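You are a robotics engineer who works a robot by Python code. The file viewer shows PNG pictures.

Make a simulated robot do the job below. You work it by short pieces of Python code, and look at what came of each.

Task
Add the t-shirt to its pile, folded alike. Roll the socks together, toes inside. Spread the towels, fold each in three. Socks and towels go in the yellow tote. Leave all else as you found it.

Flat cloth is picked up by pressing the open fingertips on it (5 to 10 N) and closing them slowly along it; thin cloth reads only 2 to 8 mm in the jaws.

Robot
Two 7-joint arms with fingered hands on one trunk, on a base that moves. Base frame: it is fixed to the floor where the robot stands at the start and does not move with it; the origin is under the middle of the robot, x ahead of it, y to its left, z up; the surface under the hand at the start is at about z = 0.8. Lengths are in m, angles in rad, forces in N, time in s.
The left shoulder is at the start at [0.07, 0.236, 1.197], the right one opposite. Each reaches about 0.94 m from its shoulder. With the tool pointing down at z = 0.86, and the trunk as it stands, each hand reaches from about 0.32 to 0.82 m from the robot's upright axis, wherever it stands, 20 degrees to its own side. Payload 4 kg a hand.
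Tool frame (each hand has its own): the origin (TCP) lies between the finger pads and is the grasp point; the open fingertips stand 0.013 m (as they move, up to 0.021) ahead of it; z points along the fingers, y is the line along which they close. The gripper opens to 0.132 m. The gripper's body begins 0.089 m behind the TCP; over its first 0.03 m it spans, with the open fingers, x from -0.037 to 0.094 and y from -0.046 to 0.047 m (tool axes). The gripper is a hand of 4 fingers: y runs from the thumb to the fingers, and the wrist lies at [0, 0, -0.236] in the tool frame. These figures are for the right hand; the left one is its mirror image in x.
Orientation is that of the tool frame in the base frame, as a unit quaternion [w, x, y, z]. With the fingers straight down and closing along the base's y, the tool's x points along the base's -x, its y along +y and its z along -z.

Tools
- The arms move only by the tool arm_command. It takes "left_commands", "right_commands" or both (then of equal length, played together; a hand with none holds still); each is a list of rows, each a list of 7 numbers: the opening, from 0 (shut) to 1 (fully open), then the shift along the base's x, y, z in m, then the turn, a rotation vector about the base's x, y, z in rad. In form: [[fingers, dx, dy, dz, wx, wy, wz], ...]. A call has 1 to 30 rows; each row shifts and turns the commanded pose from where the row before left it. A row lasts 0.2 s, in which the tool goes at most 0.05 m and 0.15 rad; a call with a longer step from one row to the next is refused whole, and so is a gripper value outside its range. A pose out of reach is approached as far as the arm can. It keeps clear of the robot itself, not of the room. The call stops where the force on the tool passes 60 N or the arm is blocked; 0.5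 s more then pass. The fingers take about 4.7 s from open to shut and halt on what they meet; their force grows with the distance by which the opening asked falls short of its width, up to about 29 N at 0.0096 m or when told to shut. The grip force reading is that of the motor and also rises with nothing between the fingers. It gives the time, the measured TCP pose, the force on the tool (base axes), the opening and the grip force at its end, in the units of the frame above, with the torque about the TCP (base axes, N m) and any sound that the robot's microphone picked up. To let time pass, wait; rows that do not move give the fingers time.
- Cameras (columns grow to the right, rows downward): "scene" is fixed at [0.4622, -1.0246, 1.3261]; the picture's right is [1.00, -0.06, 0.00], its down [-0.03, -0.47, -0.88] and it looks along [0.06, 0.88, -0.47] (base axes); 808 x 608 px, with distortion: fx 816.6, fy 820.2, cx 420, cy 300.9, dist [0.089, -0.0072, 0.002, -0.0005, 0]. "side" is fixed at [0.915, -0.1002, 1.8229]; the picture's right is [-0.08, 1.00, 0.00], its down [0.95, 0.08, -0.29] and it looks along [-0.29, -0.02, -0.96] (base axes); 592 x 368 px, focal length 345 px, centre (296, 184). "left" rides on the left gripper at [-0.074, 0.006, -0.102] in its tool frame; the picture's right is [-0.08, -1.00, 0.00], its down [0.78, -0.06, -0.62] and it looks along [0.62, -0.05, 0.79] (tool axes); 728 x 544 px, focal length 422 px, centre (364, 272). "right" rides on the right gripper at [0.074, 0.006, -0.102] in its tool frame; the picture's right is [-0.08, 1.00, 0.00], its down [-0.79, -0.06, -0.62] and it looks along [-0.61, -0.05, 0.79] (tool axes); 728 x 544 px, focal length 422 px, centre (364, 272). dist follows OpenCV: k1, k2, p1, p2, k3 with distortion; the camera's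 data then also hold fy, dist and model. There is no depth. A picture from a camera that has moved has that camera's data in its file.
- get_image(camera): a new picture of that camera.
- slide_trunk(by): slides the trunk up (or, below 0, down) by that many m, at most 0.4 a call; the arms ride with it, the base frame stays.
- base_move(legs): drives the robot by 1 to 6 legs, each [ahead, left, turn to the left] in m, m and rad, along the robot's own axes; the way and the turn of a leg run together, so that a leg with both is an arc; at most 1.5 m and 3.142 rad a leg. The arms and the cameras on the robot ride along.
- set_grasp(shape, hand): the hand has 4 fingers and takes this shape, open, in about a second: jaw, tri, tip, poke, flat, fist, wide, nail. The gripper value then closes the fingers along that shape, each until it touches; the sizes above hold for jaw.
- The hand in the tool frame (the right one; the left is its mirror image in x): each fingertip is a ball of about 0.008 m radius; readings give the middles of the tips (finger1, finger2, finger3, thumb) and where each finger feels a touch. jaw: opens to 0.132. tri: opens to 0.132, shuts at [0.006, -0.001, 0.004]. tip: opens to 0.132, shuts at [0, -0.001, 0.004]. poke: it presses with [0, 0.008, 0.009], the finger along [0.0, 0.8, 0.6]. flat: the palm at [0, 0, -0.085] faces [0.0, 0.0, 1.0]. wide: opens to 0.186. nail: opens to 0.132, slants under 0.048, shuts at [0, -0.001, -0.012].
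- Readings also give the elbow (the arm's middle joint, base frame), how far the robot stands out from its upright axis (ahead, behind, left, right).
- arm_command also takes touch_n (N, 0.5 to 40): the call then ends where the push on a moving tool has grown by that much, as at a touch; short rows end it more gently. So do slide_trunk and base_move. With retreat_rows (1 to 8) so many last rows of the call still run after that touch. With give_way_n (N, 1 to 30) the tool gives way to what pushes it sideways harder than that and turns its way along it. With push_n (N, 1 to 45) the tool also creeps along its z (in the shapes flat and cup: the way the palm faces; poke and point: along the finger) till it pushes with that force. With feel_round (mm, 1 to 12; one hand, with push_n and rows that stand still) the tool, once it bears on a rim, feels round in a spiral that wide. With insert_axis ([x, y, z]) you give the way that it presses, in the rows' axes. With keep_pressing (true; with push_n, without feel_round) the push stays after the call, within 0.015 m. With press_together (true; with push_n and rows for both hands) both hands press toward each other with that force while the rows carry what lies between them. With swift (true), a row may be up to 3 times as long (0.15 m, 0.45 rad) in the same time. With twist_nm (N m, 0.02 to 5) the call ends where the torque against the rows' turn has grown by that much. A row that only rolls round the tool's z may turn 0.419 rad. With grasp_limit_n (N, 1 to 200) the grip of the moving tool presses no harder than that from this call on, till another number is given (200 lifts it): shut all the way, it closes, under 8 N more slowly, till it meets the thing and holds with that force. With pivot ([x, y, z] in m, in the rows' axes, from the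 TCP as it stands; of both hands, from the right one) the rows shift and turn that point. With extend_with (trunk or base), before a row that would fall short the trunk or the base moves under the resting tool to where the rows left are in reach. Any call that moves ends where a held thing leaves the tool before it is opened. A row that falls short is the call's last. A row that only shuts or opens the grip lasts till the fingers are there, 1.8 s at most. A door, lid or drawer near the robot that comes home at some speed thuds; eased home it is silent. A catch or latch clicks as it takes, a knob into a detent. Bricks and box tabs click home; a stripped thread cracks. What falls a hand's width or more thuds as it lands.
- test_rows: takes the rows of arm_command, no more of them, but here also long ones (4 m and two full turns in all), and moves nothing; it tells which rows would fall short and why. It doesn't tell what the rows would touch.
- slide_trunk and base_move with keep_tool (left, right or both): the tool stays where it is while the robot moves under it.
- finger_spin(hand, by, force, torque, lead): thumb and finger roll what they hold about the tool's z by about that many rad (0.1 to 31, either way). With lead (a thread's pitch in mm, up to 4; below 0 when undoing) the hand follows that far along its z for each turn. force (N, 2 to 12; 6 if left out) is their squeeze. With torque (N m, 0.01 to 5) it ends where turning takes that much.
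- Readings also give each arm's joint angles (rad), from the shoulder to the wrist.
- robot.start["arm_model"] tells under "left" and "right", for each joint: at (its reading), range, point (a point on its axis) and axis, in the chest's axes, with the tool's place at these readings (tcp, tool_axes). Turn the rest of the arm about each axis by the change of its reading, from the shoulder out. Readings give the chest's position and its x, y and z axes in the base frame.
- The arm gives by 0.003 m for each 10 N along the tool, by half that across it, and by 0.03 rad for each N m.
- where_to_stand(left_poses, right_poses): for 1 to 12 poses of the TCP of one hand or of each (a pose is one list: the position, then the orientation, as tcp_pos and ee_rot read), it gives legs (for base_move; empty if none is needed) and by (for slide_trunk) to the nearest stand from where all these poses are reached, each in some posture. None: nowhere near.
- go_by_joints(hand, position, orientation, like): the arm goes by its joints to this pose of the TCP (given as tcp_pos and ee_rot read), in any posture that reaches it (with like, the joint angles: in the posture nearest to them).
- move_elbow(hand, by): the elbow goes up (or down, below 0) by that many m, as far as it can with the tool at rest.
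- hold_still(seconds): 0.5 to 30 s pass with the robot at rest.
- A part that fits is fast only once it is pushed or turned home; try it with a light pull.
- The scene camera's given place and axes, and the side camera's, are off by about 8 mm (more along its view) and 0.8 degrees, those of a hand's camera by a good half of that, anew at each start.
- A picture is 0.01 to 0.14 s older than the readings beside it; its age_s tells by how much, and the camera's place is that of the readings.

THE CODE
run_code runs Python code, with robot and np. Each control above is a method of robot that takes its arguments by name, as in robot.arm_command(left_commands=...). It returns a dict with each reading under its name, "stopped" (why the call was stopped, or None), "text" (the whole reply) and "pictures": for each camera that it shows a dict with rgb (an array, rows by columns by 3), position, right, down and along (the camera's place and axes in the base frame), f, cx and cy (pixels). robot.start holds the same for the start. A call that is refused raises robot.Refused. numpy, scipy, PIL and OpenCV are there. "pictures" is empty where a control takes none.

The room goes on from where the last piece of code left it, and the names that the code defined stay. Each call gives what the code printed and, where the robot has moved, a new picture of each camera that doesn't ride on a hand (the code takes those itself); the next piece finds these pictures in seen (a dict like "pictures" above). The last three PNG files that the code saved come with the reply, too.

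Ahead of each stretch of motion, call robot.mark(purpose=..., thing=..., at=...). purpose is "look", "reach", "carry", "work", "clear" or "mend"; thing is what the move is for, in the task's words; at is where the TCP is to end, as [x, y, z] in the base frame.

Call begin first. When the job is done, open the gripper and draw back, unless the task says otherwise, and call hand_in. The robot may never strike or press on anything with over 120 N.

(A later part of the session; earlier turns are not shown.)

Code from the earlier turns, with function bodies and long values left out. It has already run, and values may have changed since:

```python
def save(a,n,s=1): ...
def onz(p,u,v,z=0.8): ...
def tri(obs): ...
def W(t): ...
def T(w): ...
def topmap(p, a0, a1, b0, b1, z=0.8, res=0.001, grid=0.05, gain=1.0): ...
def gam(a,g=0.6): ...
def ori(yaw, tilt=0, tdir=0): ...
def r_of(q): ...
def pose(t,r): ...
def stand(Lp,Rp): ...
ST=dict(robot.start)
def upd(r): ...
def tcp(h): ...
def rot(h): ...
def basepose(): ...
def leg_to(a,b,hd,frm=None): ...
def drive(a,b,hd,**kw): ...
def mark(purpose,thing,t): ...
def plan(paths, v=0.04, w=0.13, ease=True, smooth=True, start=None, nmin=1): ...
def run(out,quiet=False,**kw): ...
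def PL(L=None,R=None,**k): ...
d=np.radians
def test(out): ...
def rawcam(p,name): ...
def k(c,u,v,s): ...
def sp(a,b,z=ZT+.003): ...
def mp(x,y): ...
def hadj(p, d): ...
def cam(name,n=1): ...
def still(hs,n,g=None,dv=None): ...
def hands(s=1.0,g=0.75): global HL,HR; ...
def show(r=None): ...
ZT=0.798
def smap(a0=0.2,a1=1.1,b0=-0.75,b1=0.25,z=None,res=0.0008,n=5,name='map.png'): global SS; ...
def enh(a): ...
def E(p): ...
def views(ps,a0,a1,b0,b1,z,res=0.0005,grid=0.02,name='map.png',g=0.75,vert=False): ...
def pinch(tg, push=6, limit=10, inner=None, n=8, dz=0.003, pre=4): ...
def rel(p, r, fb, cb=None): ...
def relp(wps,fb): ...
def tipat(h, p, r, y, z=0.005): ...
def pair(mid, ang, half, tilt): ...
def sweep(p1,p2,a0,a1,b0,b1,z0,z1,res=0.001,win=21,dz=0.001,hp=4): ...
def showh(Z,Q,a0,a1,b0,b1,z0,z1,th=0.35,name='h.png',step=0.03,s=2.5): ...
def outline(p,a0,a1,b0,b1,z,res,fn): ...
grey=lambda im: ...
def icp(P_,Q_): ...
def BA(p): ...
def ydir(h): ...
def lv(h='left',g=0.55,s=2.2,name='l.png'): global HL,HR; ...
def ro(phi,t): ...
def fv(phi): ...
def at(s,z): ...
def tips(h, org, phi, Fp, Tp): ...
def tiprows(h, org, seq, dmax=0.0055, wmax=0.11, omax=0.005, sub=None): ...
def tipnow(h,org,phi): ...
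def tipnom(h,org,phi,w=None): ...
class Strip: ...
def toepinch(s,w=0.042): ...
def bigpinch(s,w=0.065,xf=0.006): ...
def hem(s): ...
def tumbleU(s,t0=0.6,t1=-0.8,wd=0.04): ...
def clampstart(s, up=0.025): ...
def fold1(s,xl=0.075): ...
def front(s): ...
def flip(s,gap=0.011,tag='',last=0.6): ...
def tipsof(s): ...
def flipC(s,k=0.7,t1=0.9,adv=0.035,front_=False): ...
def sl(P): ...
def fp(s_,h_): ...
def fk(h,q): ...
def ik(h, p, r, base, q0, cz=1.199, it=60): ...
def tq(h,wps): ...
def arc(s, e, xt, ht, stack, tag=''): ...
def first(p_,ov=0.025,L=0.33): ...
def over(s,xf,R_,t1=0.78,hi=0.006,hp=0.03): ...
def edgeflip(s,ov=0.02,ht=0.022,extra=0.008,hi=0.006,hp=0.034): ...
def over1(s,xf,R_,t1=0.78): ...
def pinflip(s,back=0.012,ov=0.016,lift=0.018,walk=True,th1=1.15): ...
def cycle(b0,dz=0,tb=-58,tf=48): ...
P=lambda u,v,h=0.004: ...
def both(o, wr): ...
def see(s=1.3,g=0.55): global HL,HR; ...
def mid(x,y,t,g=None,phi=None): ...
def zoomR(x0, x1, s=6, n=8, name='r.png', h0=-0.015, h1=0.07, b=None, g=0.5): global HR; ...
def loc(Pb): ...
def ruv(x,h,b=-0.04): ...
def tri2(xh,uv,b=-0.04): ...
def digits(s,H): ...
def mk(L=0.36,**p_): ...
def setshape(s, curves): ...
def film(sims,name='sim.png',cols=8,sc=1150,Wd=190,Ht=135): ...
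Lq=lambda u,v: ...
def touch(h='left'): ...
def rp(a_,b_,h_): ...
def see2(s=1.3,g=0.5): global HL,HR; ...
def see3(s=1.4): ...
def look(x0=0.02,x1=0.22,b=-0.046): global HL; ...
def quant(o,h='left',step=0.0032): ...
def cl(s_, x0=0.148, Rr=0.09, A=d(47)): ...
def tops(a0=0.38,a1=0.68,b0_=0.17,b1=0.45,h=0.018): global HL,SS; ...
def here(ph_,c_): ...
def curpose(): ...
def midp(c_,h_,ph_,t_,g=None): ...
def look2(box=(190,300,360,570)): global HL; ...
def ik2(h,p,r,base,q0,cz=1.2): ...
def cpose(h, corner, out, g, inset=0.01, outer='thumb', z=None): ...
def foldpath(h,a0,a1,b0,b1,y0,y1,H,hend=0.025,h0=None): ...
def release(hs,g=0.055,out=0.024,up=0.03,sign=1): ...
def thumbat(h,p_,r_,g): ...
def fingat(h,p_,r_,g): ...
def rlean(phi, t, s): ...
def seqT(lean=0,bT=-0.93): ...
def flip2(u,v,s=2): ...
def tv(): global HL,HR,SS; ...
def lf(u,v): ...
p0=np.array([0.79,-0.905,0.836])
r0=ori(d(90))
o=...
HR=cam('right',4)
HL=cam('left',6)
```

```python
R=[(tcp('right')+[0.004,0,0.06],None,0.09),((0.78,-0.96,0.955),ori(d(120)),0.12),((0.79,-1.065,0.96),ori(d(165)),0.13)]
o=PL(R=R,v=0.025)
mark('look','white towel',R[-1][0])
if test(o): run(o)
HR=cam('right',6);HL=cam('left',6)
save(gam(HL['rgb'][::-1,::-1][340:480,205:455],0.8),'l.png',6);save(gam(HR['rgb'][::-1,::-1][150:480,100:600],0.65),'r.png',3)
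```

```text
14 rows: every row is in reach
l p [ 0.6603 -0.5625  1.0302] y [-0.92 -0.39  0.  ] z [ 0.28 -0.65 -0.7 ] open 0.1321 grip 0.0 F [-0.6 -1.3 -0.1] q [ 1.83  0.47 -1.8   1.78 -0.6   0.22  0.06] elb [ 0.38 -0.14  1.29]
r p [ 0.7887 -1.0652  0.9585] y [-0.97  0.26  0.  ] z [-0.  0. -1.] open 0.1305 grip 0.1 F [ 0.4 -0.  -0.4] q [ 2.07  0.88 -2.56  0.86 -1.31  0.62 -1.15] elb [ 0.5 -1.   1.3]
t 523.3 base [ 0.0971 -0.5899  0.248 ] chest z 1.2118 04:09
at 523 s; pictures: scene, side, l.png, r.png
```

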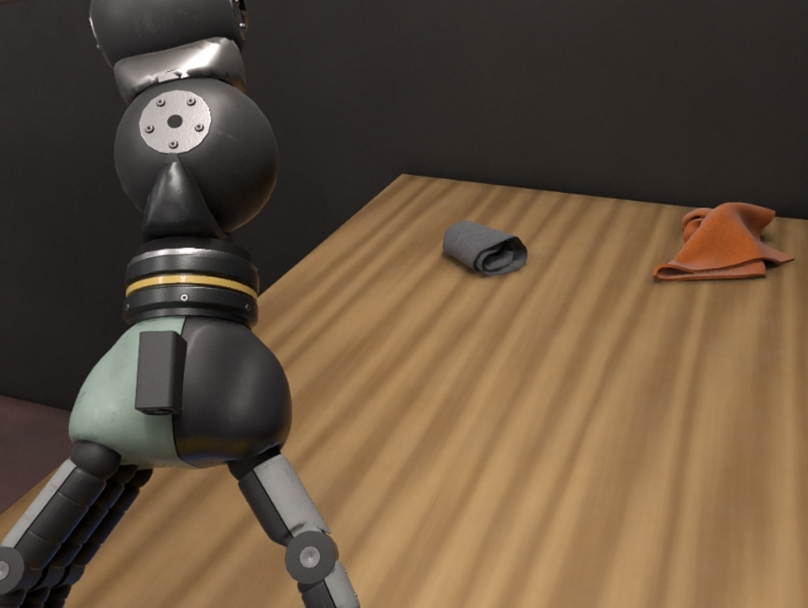

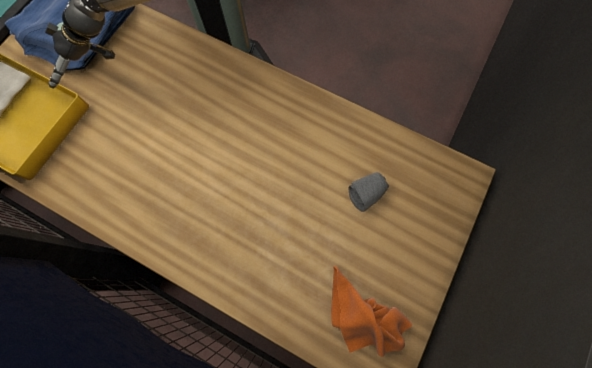

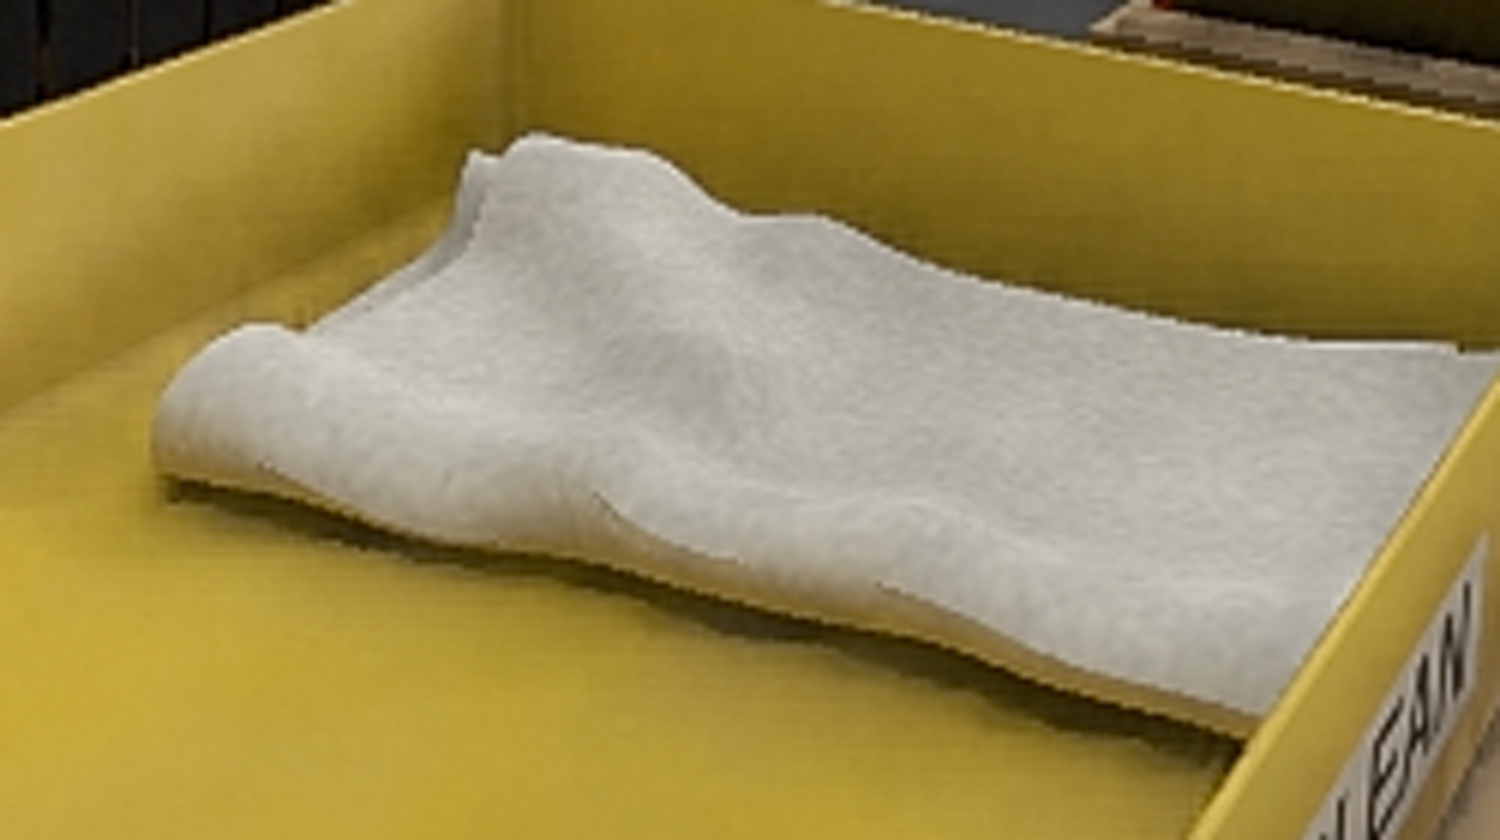

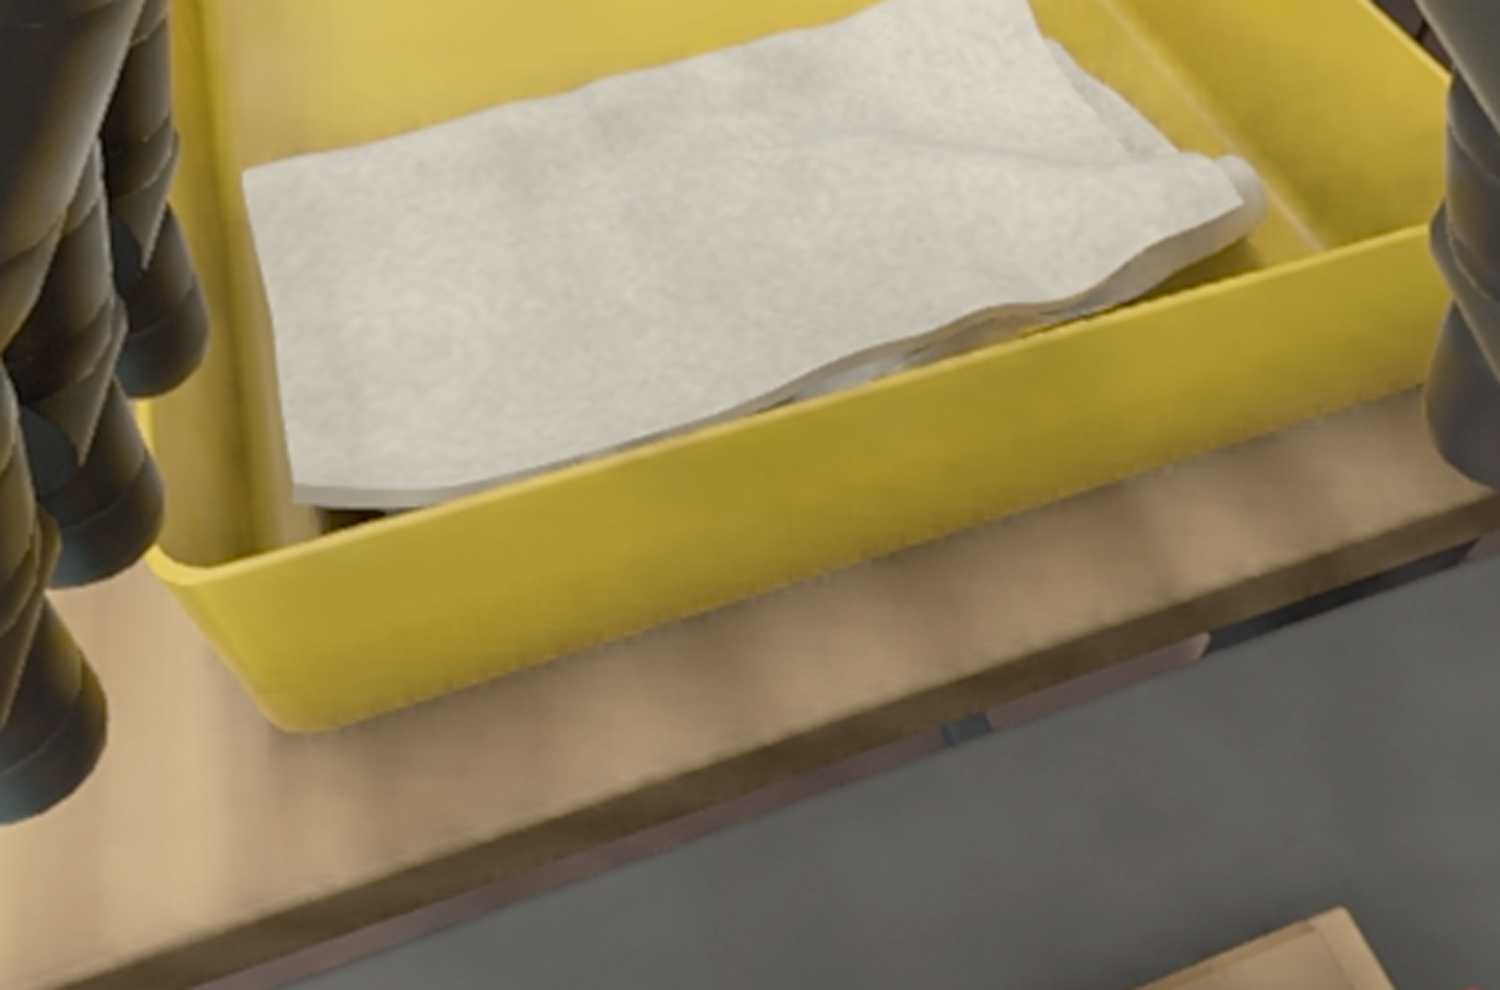

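```python
fb=(0.105,0.05,-0.2)
pF=np.array([0.815,0.375,0.925]);rF=ori(d(215),d(5),d(15))
Lp=rel(pF,rF,fb);Rp=rel(np.array([0.50,-0.33,0.98]),ori(d(170)),fb);print(Lp[0],Rp[0])
L=[((0.63,-0.3,1.0),ori(d(220),d(24),d(-60)),0.06),Lp+(0.03,)]
R=[((0.70,-0.97,0.98),ori(d(180)),0.08),Rp+(0.05,)]
o=PL(L=L,R=R,v=0.04)
mark('reach','orange towel',pF)
if test(o):
    run(o,quiet=True)
    drive(*fb)
HL=cam('left',4);pc=cam('scene',6);SS=cam('side',5)
save(gam(HL['rgb'],0.7),'l.png',1.8)
views([SS,HL],0.74,1.0,0.30,0.63,ZT+0.008,res=0.0005,grid=0.02,g=0.7)
```

```text
[0.5962 0.0105 0.925 ] [ 0.6177 -0.7613  0.98  ]
16 rows: every row is in reach
l p [0.821  0.3754 0.9254] y [-0.82 -0.56 -0.08] z [ 0.08  0.02 -1.  ] open 0.0291 grip 0.1 F [-0.  -0.4  0.1] q [ 1.97  0.77 -2.28  1.17 -1.22  0.36 -0.38] elb [0.52 0.44 1.3 ]
r p [ 0.5002 -0.329   0.981 ] y [-0.98  0.19 -0.  ] z [ 0.  0. -1.] open 0.0507 grip 0.1 F [ 0.5 -0.3 -0.3] q [ 2.3   0.9  -2.24  2.08 -1.3   0.34 -0.52] elb [ 0.26 -0.48  1.35]
t 531.5 base [ 0.1064  0.0526 -0.204 ] chest z 1.2111 04:11
at 531 s; pictures: scene, side, l.png, map.png
```

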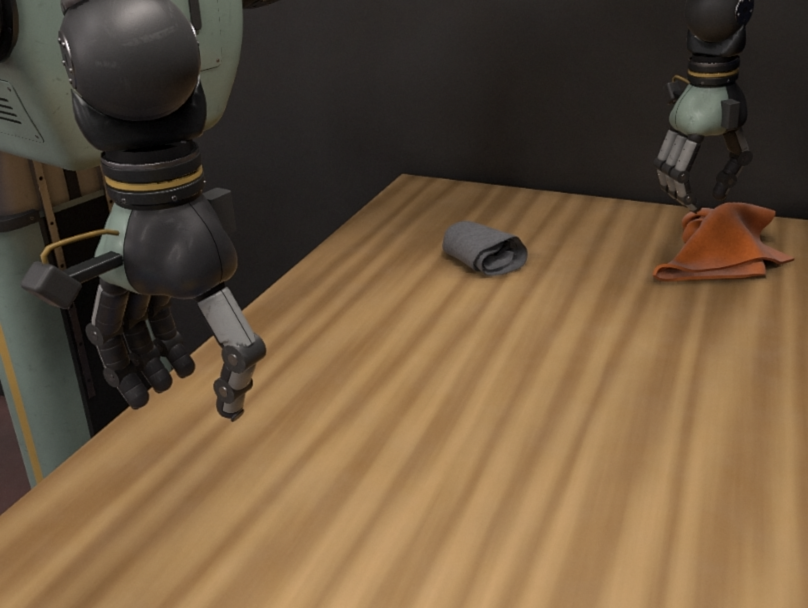

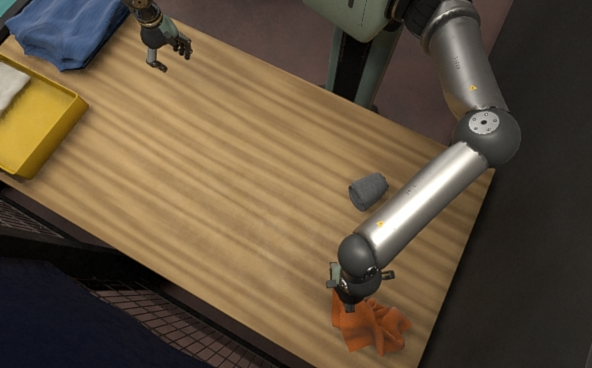

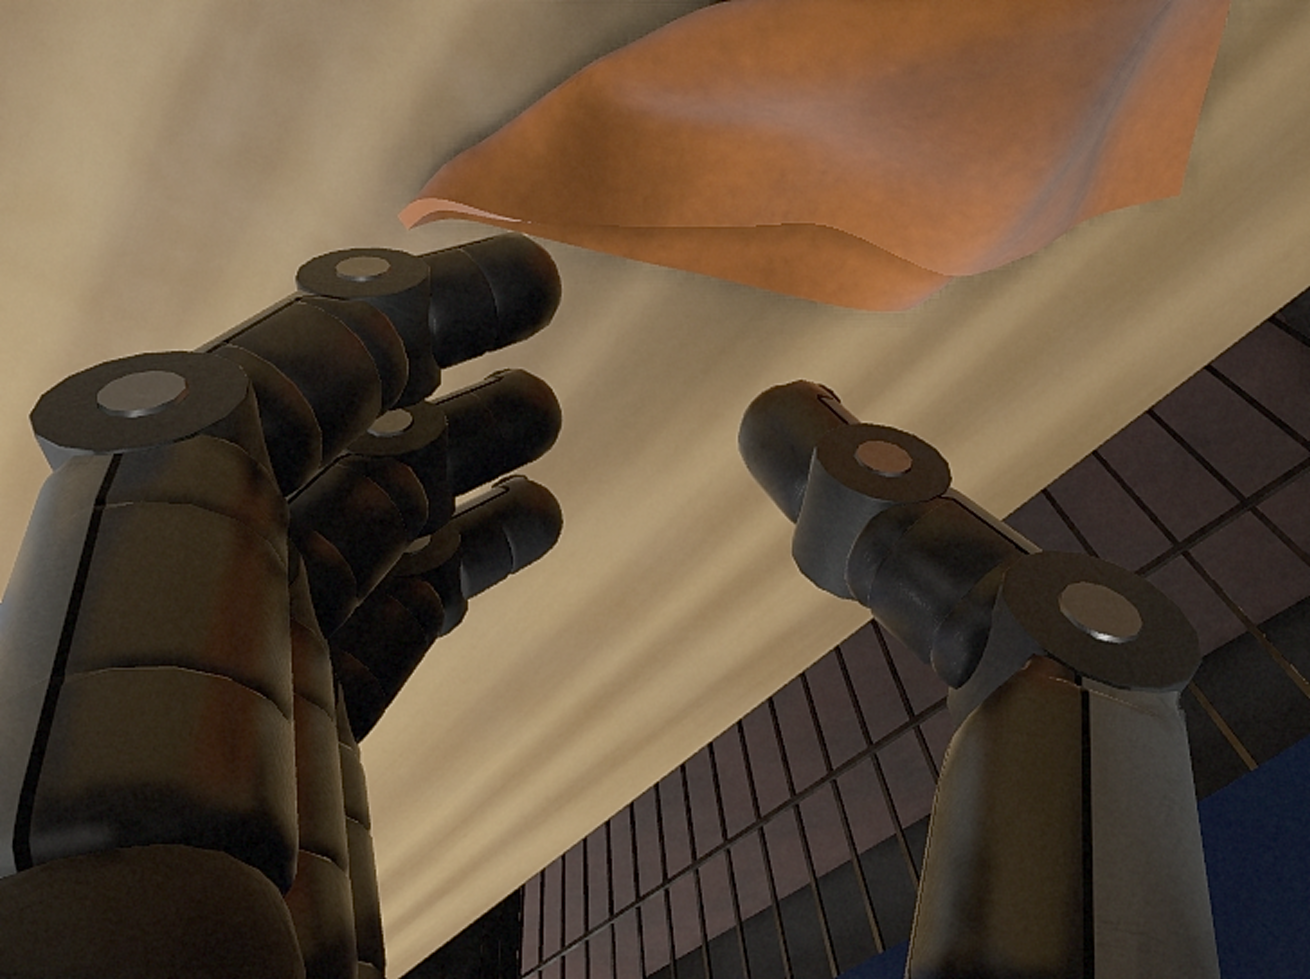

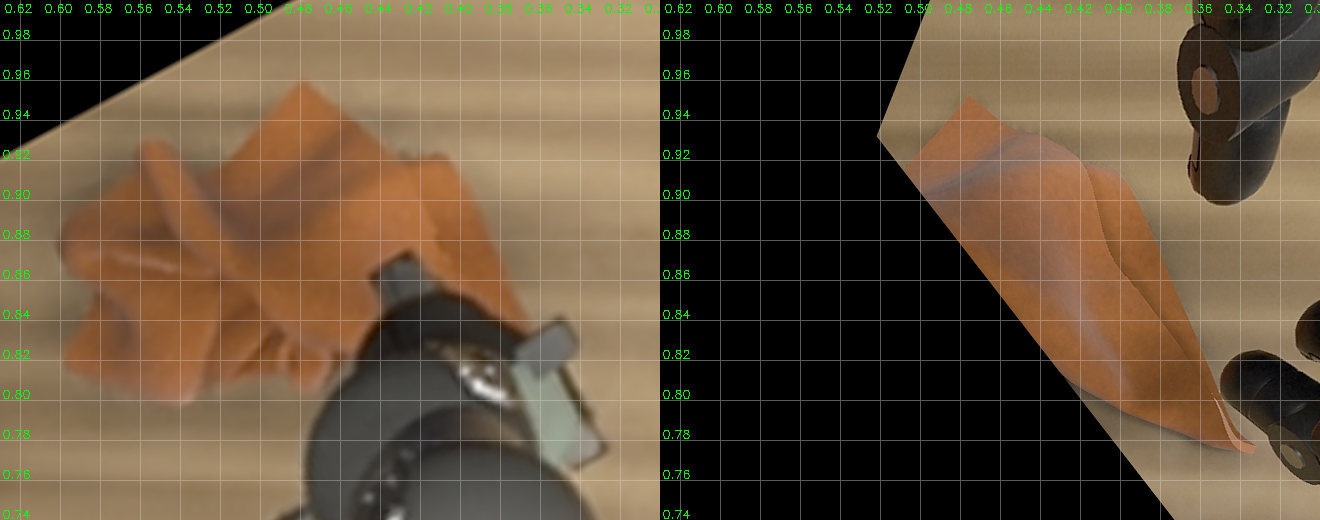

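```python
p0=np.array([0.831,0.394,0.829]);r0=ori(d(218),d(6),d(35))
o=PL(L=[(p0+[0,0,0.02],r0,0.03),(p0,r0,0.03)],v=0.02)
mark('reach','orange towel',p0)
if test(o):
    run(o,quiet=True)
    run(still(['left'],4),push_n=4)
    z_=tcp('left')[2]
    wp=[((0.77,0.30,z_),ori(d(224),d(4),d(35))),((0.67,0.13,z_),ori(d(232),d(2),d(35))),((0.58,-0.03,z_),ori(d(236))),((0.53,-0.11,z_),ori(d(236)))]
    o=PL(L=wp,v=0.022)
    mark('work','orange towel',wp[-1][0])
    if test(o):
        if ST['left_joint angles'][3]<0.7:
            o1={'left':[list(r_) for r_ in o['left'][:3]]};o1['left'][0][3]-=0.0004
            run(o1);o={'left':o['left'][3:]}
        run(o,push_n=4)
pc=cam('scene',6);save(gam(pc['rgb'][200:500,280:808],0.8),'sc.png',2.8)
smap(0.3,1.04,-0.35,0.65,res=0.0008)
```

```text
6 rows: every row is in reach
l p [0.8315 0.3938 0.8248] y [-0.78 -0.61 -0.1 ] z [ 0.09  0.06 -0.99] open 0.0291 grip 0.1 F [-0.3  0.2  2.6] q [ 1.69  0.76 -2.15  1.02 -1.13  0.24 -0.39] elb [0.53 0.43 1.23]
r p [ 0.5003 -0.3283  0.9811] y [-0.98  0.19 -0.  ] z [ 0.  0. -1.] open 0.0507 grip 0.0 F [ 0.4  0.1 -0.4] q [ 2.3   0.9  -2.24  2.08 -1.3   0.33 -0.52] elb [ 0.26 -0.48  1.35]
t 534.5 base [ 0.1064  0.0527 -0.204 ] chest z 1.2117 04:11
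28 rows: every row is in reach
l p [ 0.53   -0.1104  0.8231] y [-0.56 -0.83 -0.  ] z [ 0.  0. -1.] open 0.0294 grip 0.2 F [1.3 0.6 3.8] q [ 1.5   0.   -1.72  1.56 -1.42 -0.07  1.17] elb [0.56 0.17 1.18]
r p [ 0.5003 -0.3293  0.9806] y [-0.98  0.19 -0.  ] z [ 0.  0. -1.] open 0.0507 grip 0.0 F [ 0.5 -0.1 -0.1] q [ 2.3   0.9  -2.24  2.08 -1.3   0.33 -0.52] elb [ 0.26 -0.48  1.35]
t 540.8 base [ 0.1064  0.0527 -0.204 ] chest z 1.212 04:11
at 541 s; pictures: scene, side, sc.png, map.png
```

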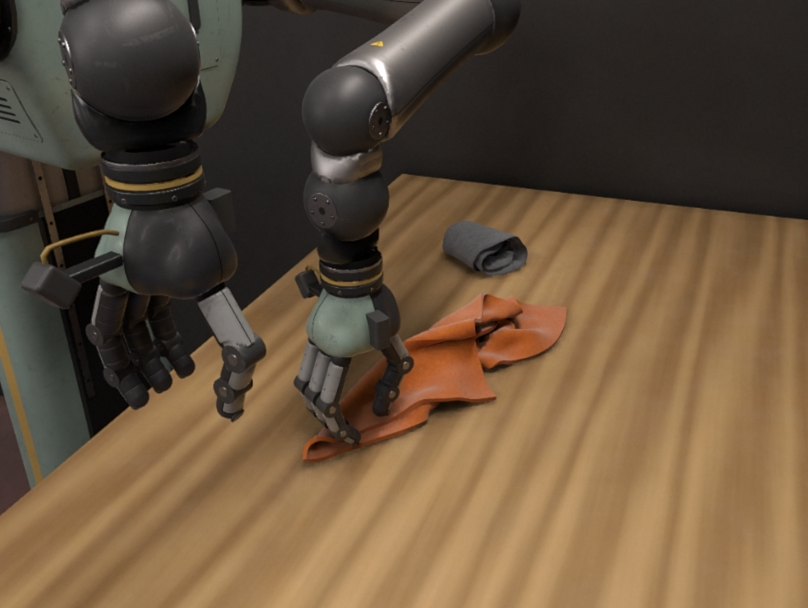

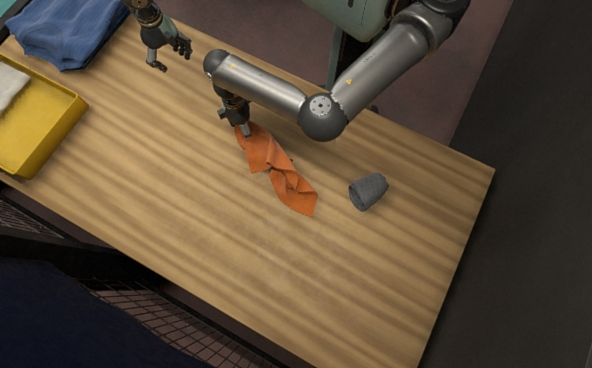

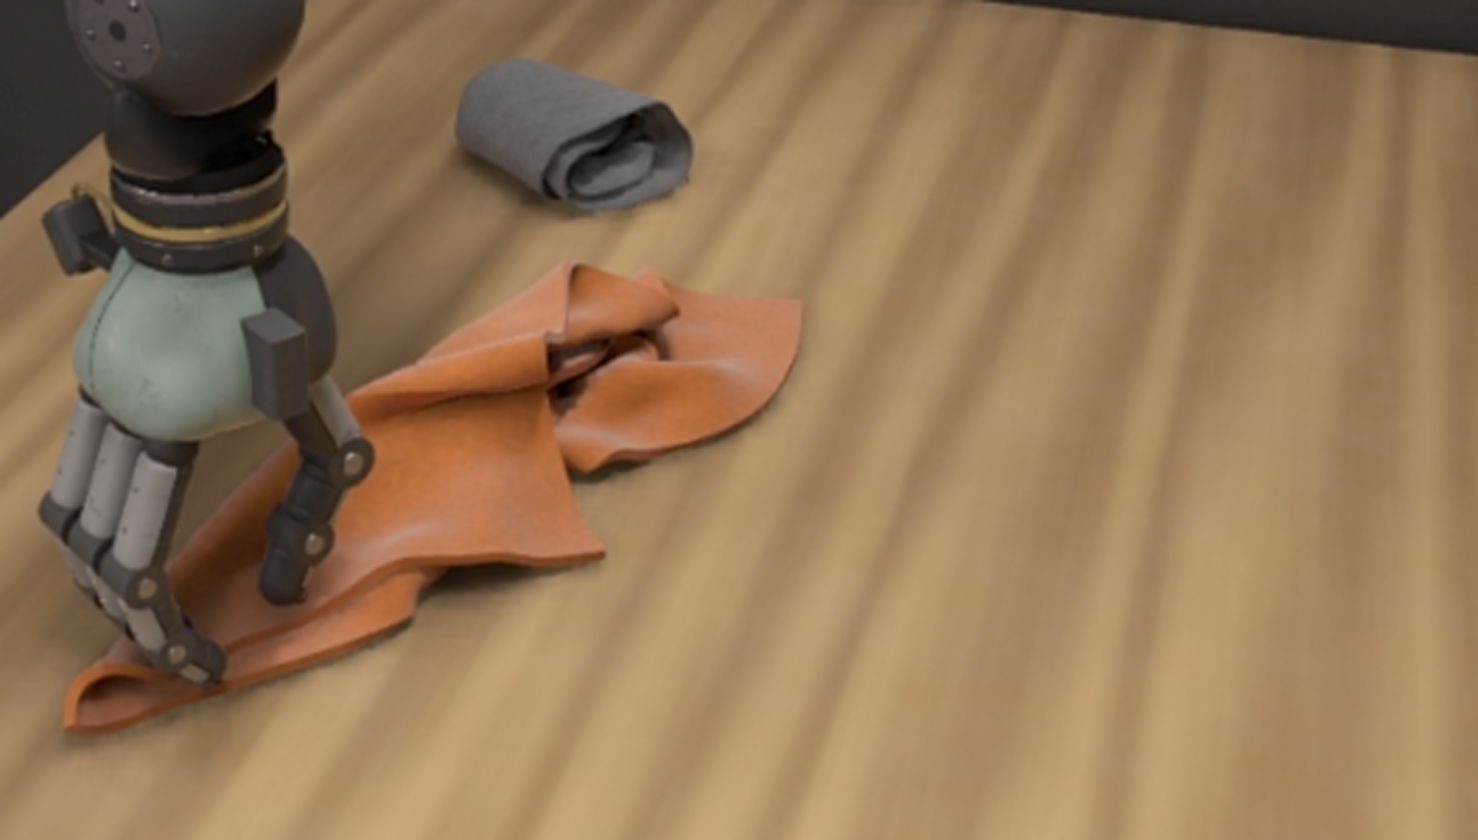

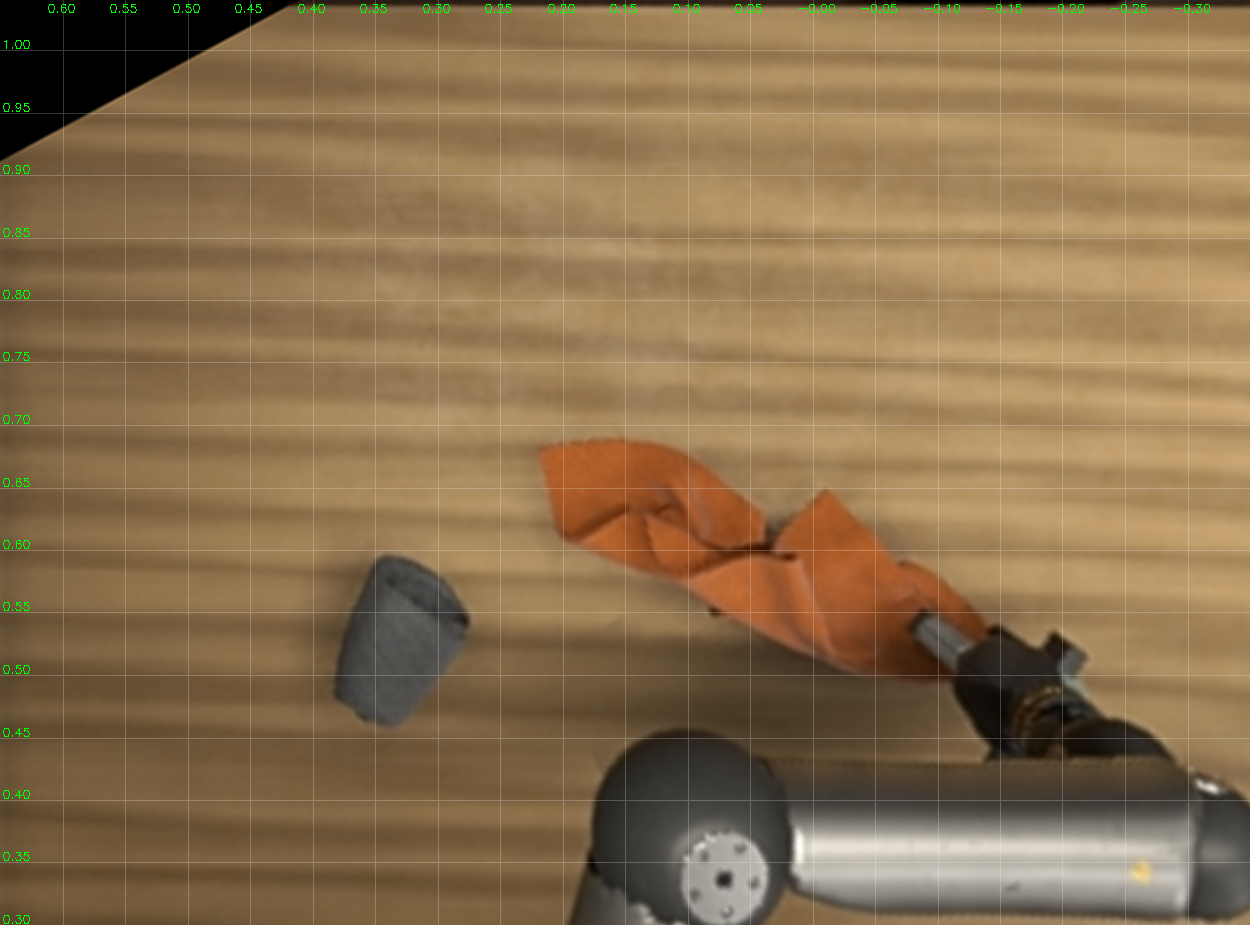

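```python
L=[(tcp('left')+[0.0,0.005,0.05],None,0.06),((0.60,0.05,0.93),ori(d(222)),0.08),((0.635,0.19,0.925),ori(d(205)),0.08)]
o=PL(L=L,v=0.035)
mark('reach','orange towel',L[-1][0])
if test(o): run(o)
HL=cam('left',5);pc=cam('scene',8);SS=cam('side',8);HR=cam('right',3)
save(gam(HL['rgb'][::-1,::-1],0.6),'l.png',2)
save(gam(pc['rgb'][280:475,290:585],0.7),'sc.png',5)
views([SS],0.44,0.74,-0.22,0.26,ZT+0.012,res=0.00035,grid=0.05,g=0.7)
```

```text
12 rows: every row is in reach
l p [0.6352 0.1905 0.9224] y [-0.91 -0.42  0.  ] z [-0.  0. -1.] open 0.0788 grip 0.1 F [ 0.1 -0.2  0. ] q [ 2.07  0.76 -2.16  1.98 -1.22  0.23  0.23] elb [0.51 0.43 1.32]
r p [ 0.5006 -0.3288  0.9807] y [-0.98  0.19 -0.  ] z [ 0.  0. -1.] open 0.0507 grip 0.1 F [ 0.4 -0.1 -0.4] q [ 2.3   0.9  -2.24  2.08 -1.3   0.34 -0.52] elb [ 0.26 -0.48  1.35]
t 543.8 base [ 0.1064  0.0527 -0.204 ] chest z 1.2113 04:12
at 544 s; pictures: scene, side, l.png, sc.png, map.png
```

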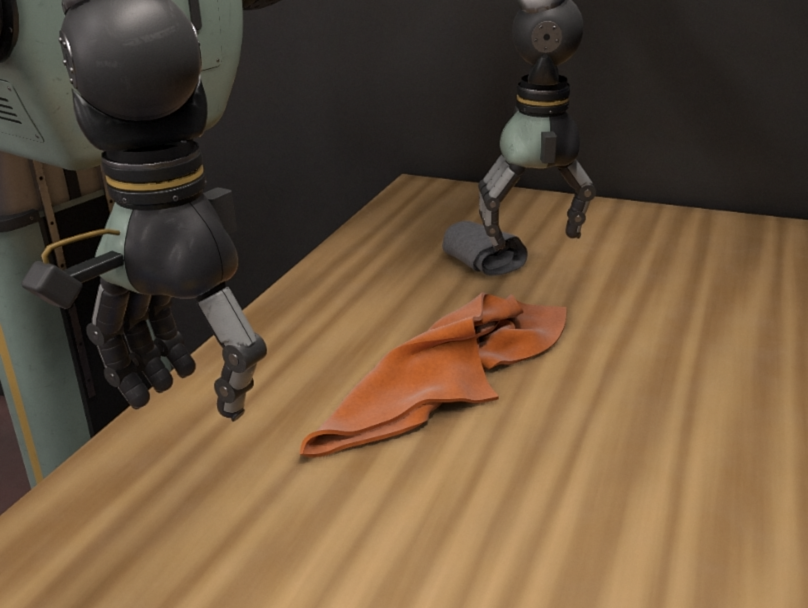

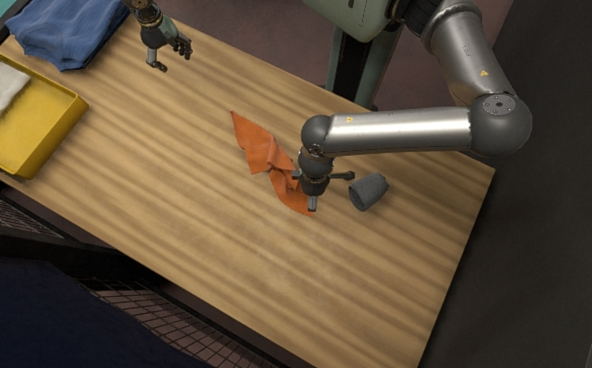

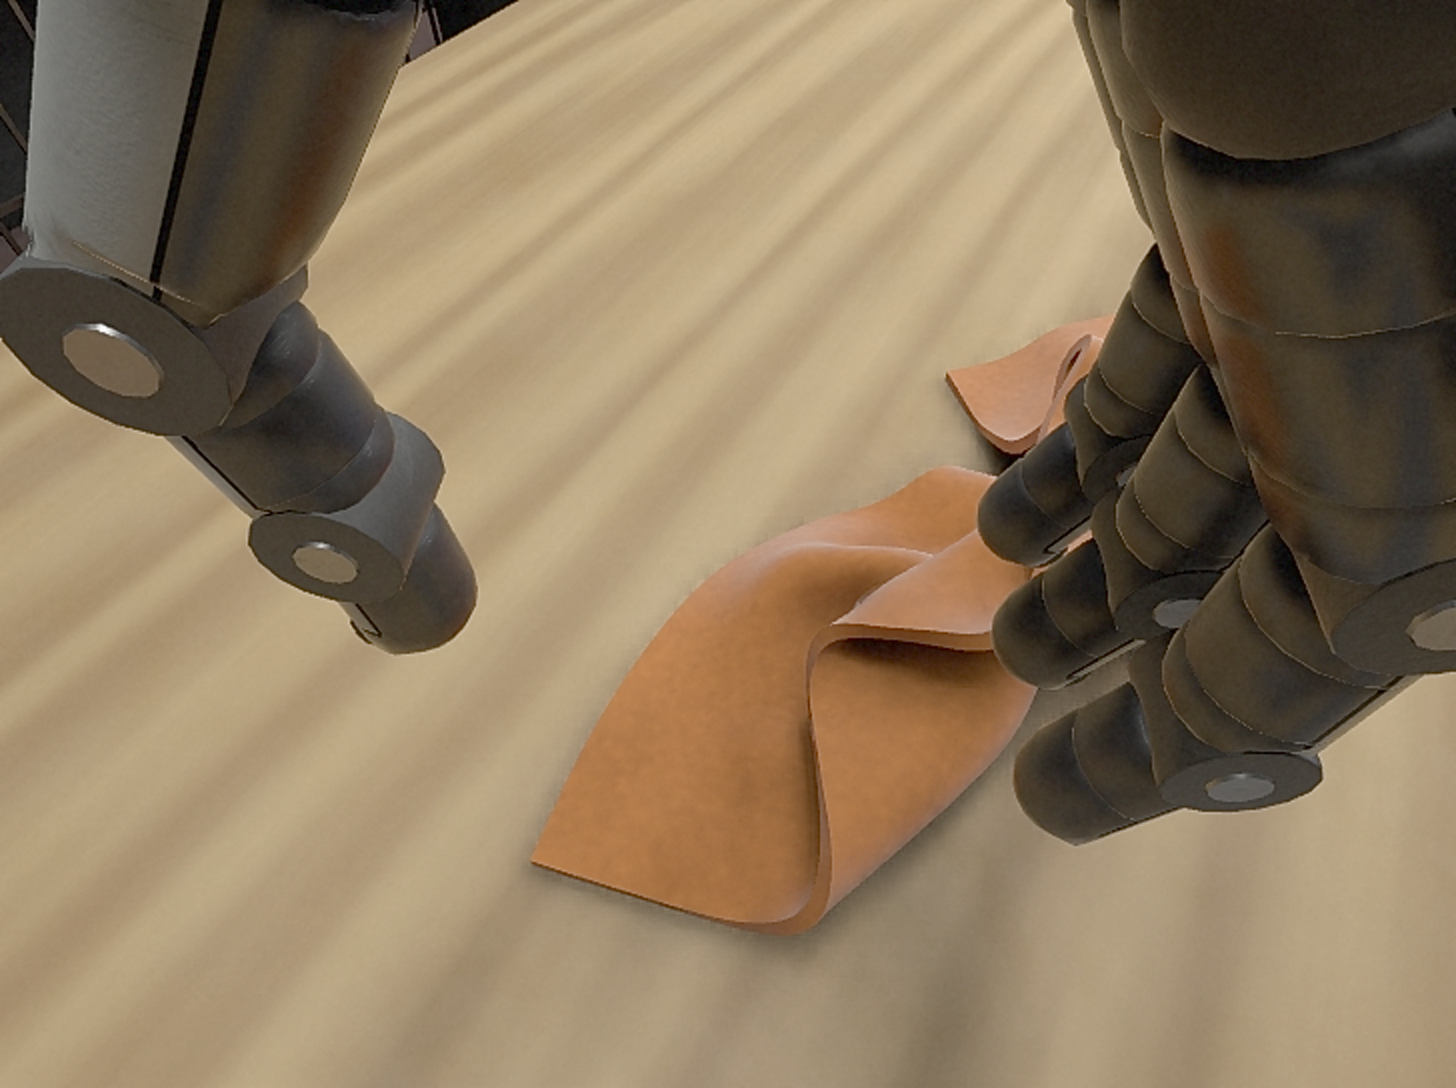

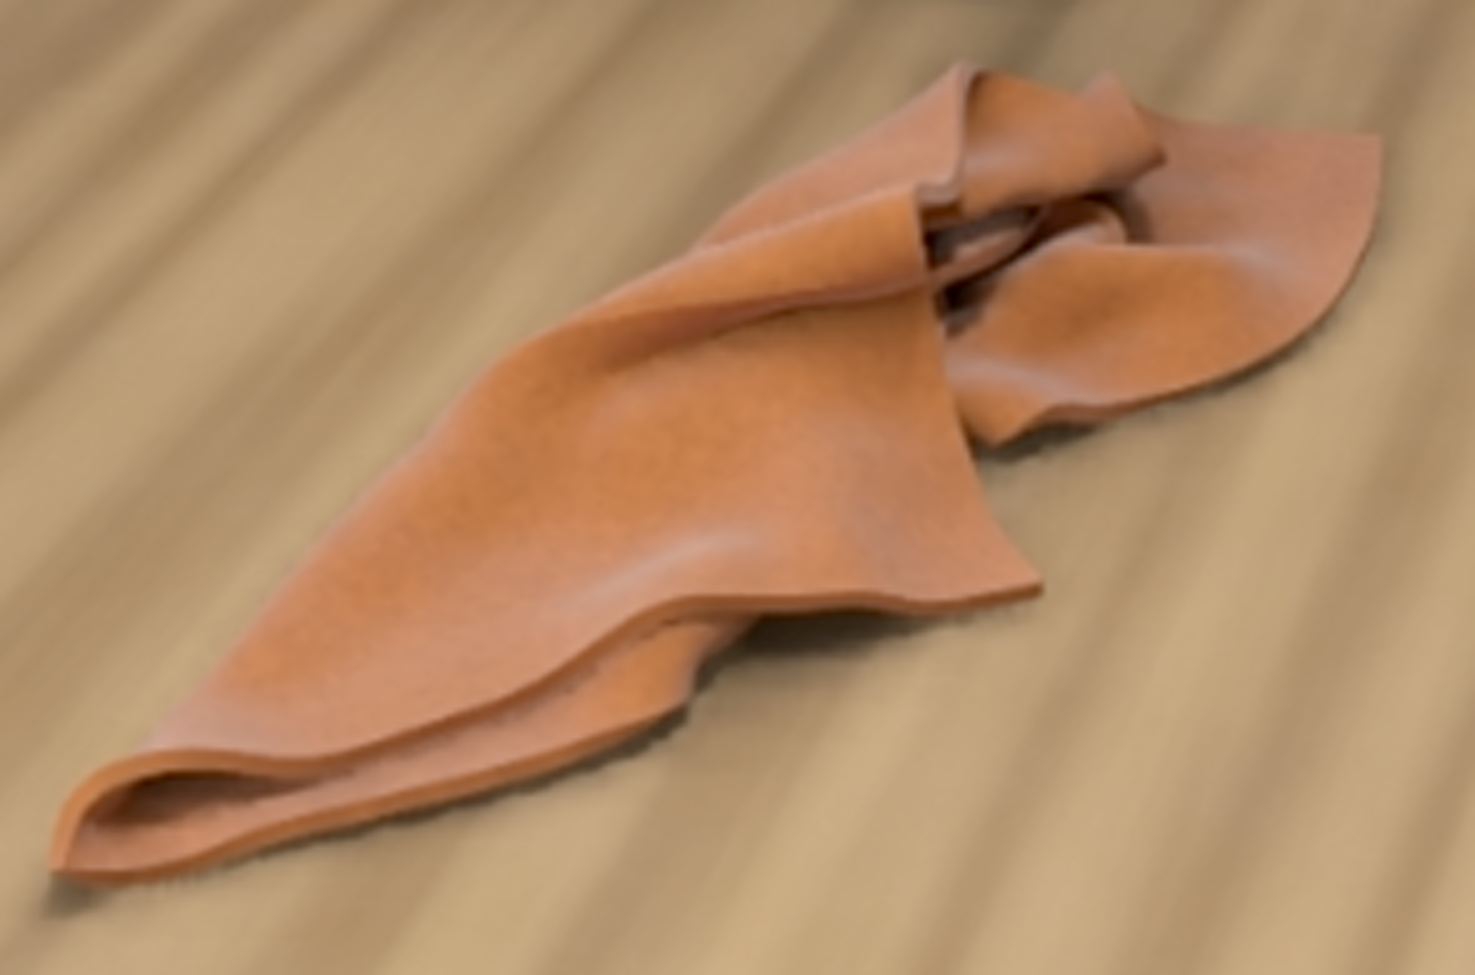

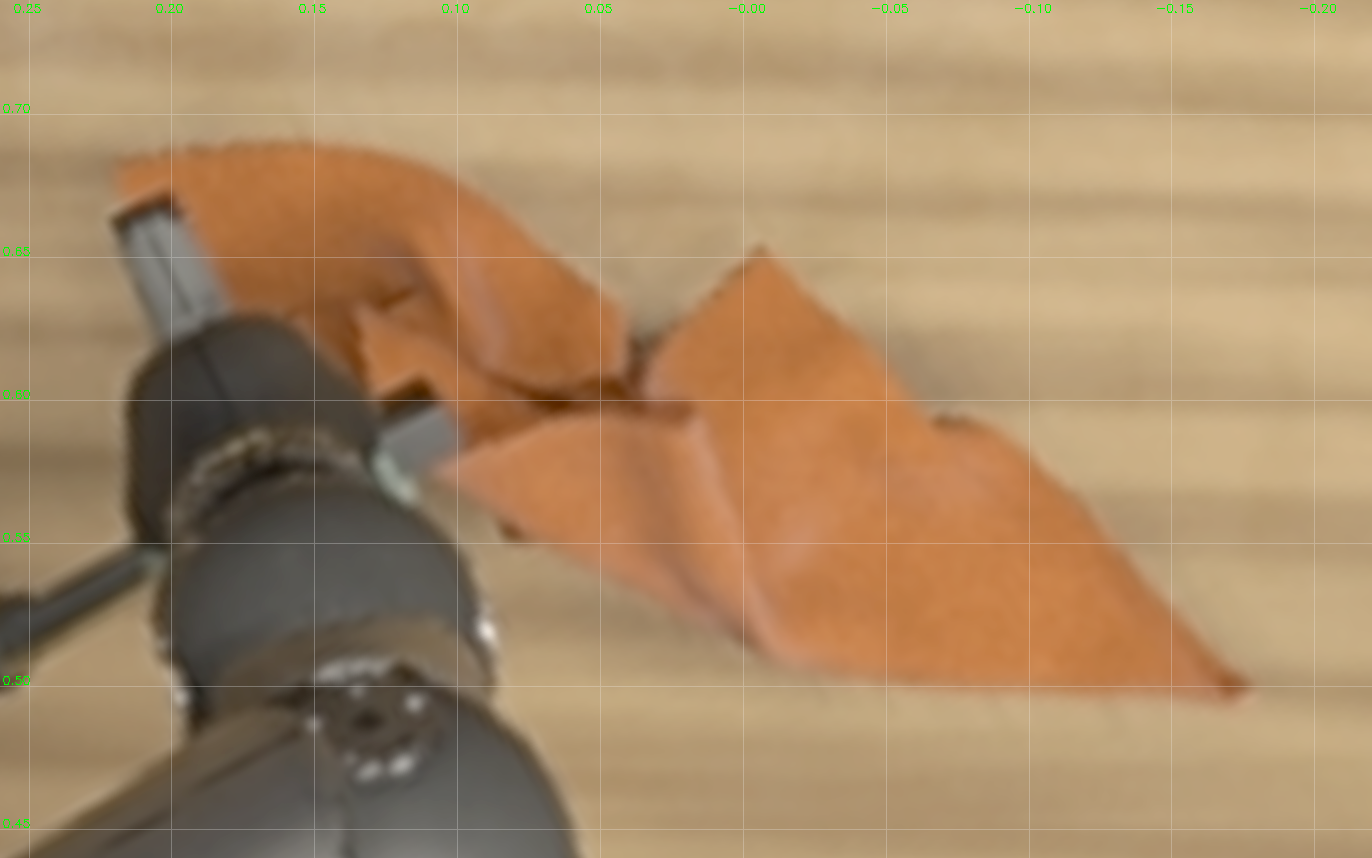

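```python
X,e=tri([(HL,)+flip2(532,862),(pc,290+1380/5,280+135/5)]);print(T(X),e)
cM=T(onz(HL,*flip2(532,862),z=ZT+0.004+0.0));print(cM)
G=0.046;yM=d(259)
thumb=np.array([cM[0]-0.009,cM[1]-0.009]);pM=np.r_[thumb+(G/2+0.010)*fv(yM)[:2],0.8195]
o=PL(L=[(pM+[0,0,0.035],ori(yM),G)],v=0.025)
mark('reach','orange towel',pM)
if test(o): run(o)
HL=cam('left',4)
views([HL],0.60,0.72,0.11,0.25,ZT+0.004,res=0.0002,grid=0.01,g=0.7)
```

```text
[0.6787 0.2174 0.8017] [array([2.9, 0.8]), array([-1.1,  0.2])]
[0.6771 0.2171 0.802 ]
9 rows: every row is in reach
l p [0.6614 0.1759 0.8551] y [-0.19 -0.98 -0.  ] z [-0.  0. -1.] open 0.0455 grip 0.1 F [ 0.  -0.1 -0.1] q [ 1.84  0.7  -2.1   1.82 -1.18  0.11  1.11] elb [0.54 0.41 1.27]
r p [ 0.5004 -0.3288  0.9807] y [-0.98  0.19 -0.  ] z [ 0.  0. -1.] open 0.0507 grip 0.2 F [ 0.4 -0.2 -0.2] q [ 2.3   0.9  -2.24  2.08 -1.3   0.34 -0.52] elb [ 0.26 -0.48  1.35]
t 546.5 base [ 0.1064  0.0527 -0.204 ] chest z 1.2115 04:13
at 547 s; pictures: scene, side, map.png
```

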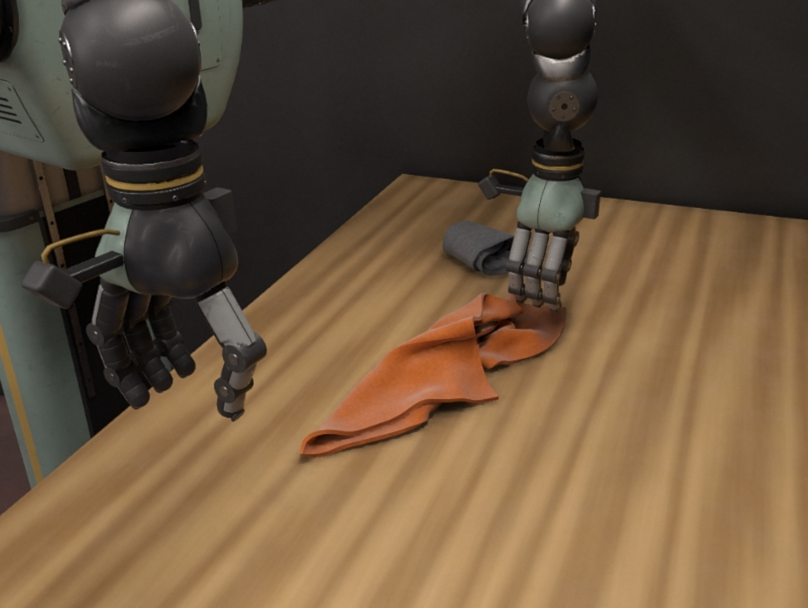

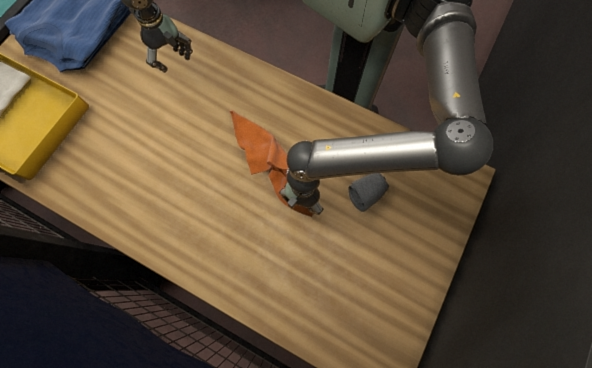

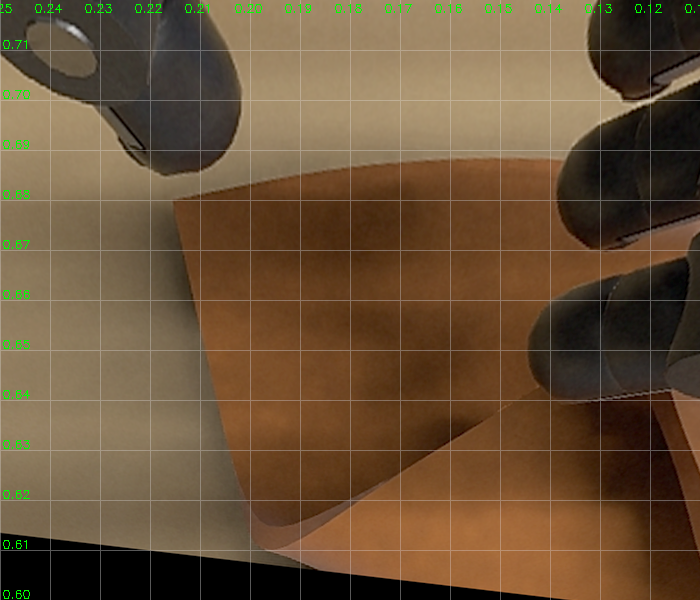

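```python
yM=d(267);G=0.046
thumb=np.array([0.672,0.2055]);pM=np.r_[thumb+(G/2+0.010)*fv(yM)[:2],0.8195]
r=pinch({'left':(pM[0],pM[1],0.8195,ori(yM))},push=5.5,limit=12,inner={'left':1},n=8,pre=3)
HL=cam('left',3);save(gam(HL['rgb'][40:460,180:560],0.6),'l.png',2)
print(tq('left',[((0.66,0.12,0.95),ori(d(250))),((0.66,0.06,1.15),ori(d(215),d(25),d(20))),((0.68,0.02,1.33),ori(d(190),d(55),d(5)))]))
```

```text
l p [0.6708 0.1726 0.8192] y [-0.06 -1.    0.01] z [ 0.   -0.01 -1.  ] open 0.0458 grip 0.1 F [-0.3  0.5  5.5] q [ 1.76  0.67 -2.12  1.74 -1.12  0.08  1.2 ] elb [0.54 0.4  1.25]
r p [ 0.5002 -0.3288  0.9806] y [-0.98  0.19 -0.  ] z [ 0.  0. -1.] open 0.0507 grip 0.0 F [ 0.6 -0.3 -0.4] q [ 2.29  0.9  -2.24  2.08 -1.3   0.33 -0.52] elb [ 0.26 -0.48  1.35]
t 548.7 base [ 0.1063  0.0528 -0.204 ] chest z 1.2128 04:14
l p [0.6697 0.1544 0.8171] y [-0.05 -1.    0.  ] z [ 0. -0. -1.] open 0.0130 grip 12.3 F [0.1 1.2 7. ] q [ 1.75  0.63 -2.1   1.73 -1.13  0.08  1.23] elb [0.55 0.39 1.25]
r p [ 0.5001 -0.3287  0.9807] y [-0.98  0.19 -0.  ] z [ 0.  0. -1.] open 0.0507 grip 0.1 F [ 0.6 -0.3 -0.3] q [ 2.29  0.9  -2.24  2.08 -1.3   0.33 -0.52] elb [ 0.26 -0.48  1.35]
t 550.8 base [ 0.1063  0.0528 -0.204 ] chest z 1.2128 04:14
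[[-0.0224, 0.0096, 0.0026], [-0.0001, 0.0116, 0.0024], [0.0233, 0.0105, 0.0026], [0.0001, -0.0102, 0.0012]]
every row is in reach
at 551 s; pictures: scene, side, l.png
```

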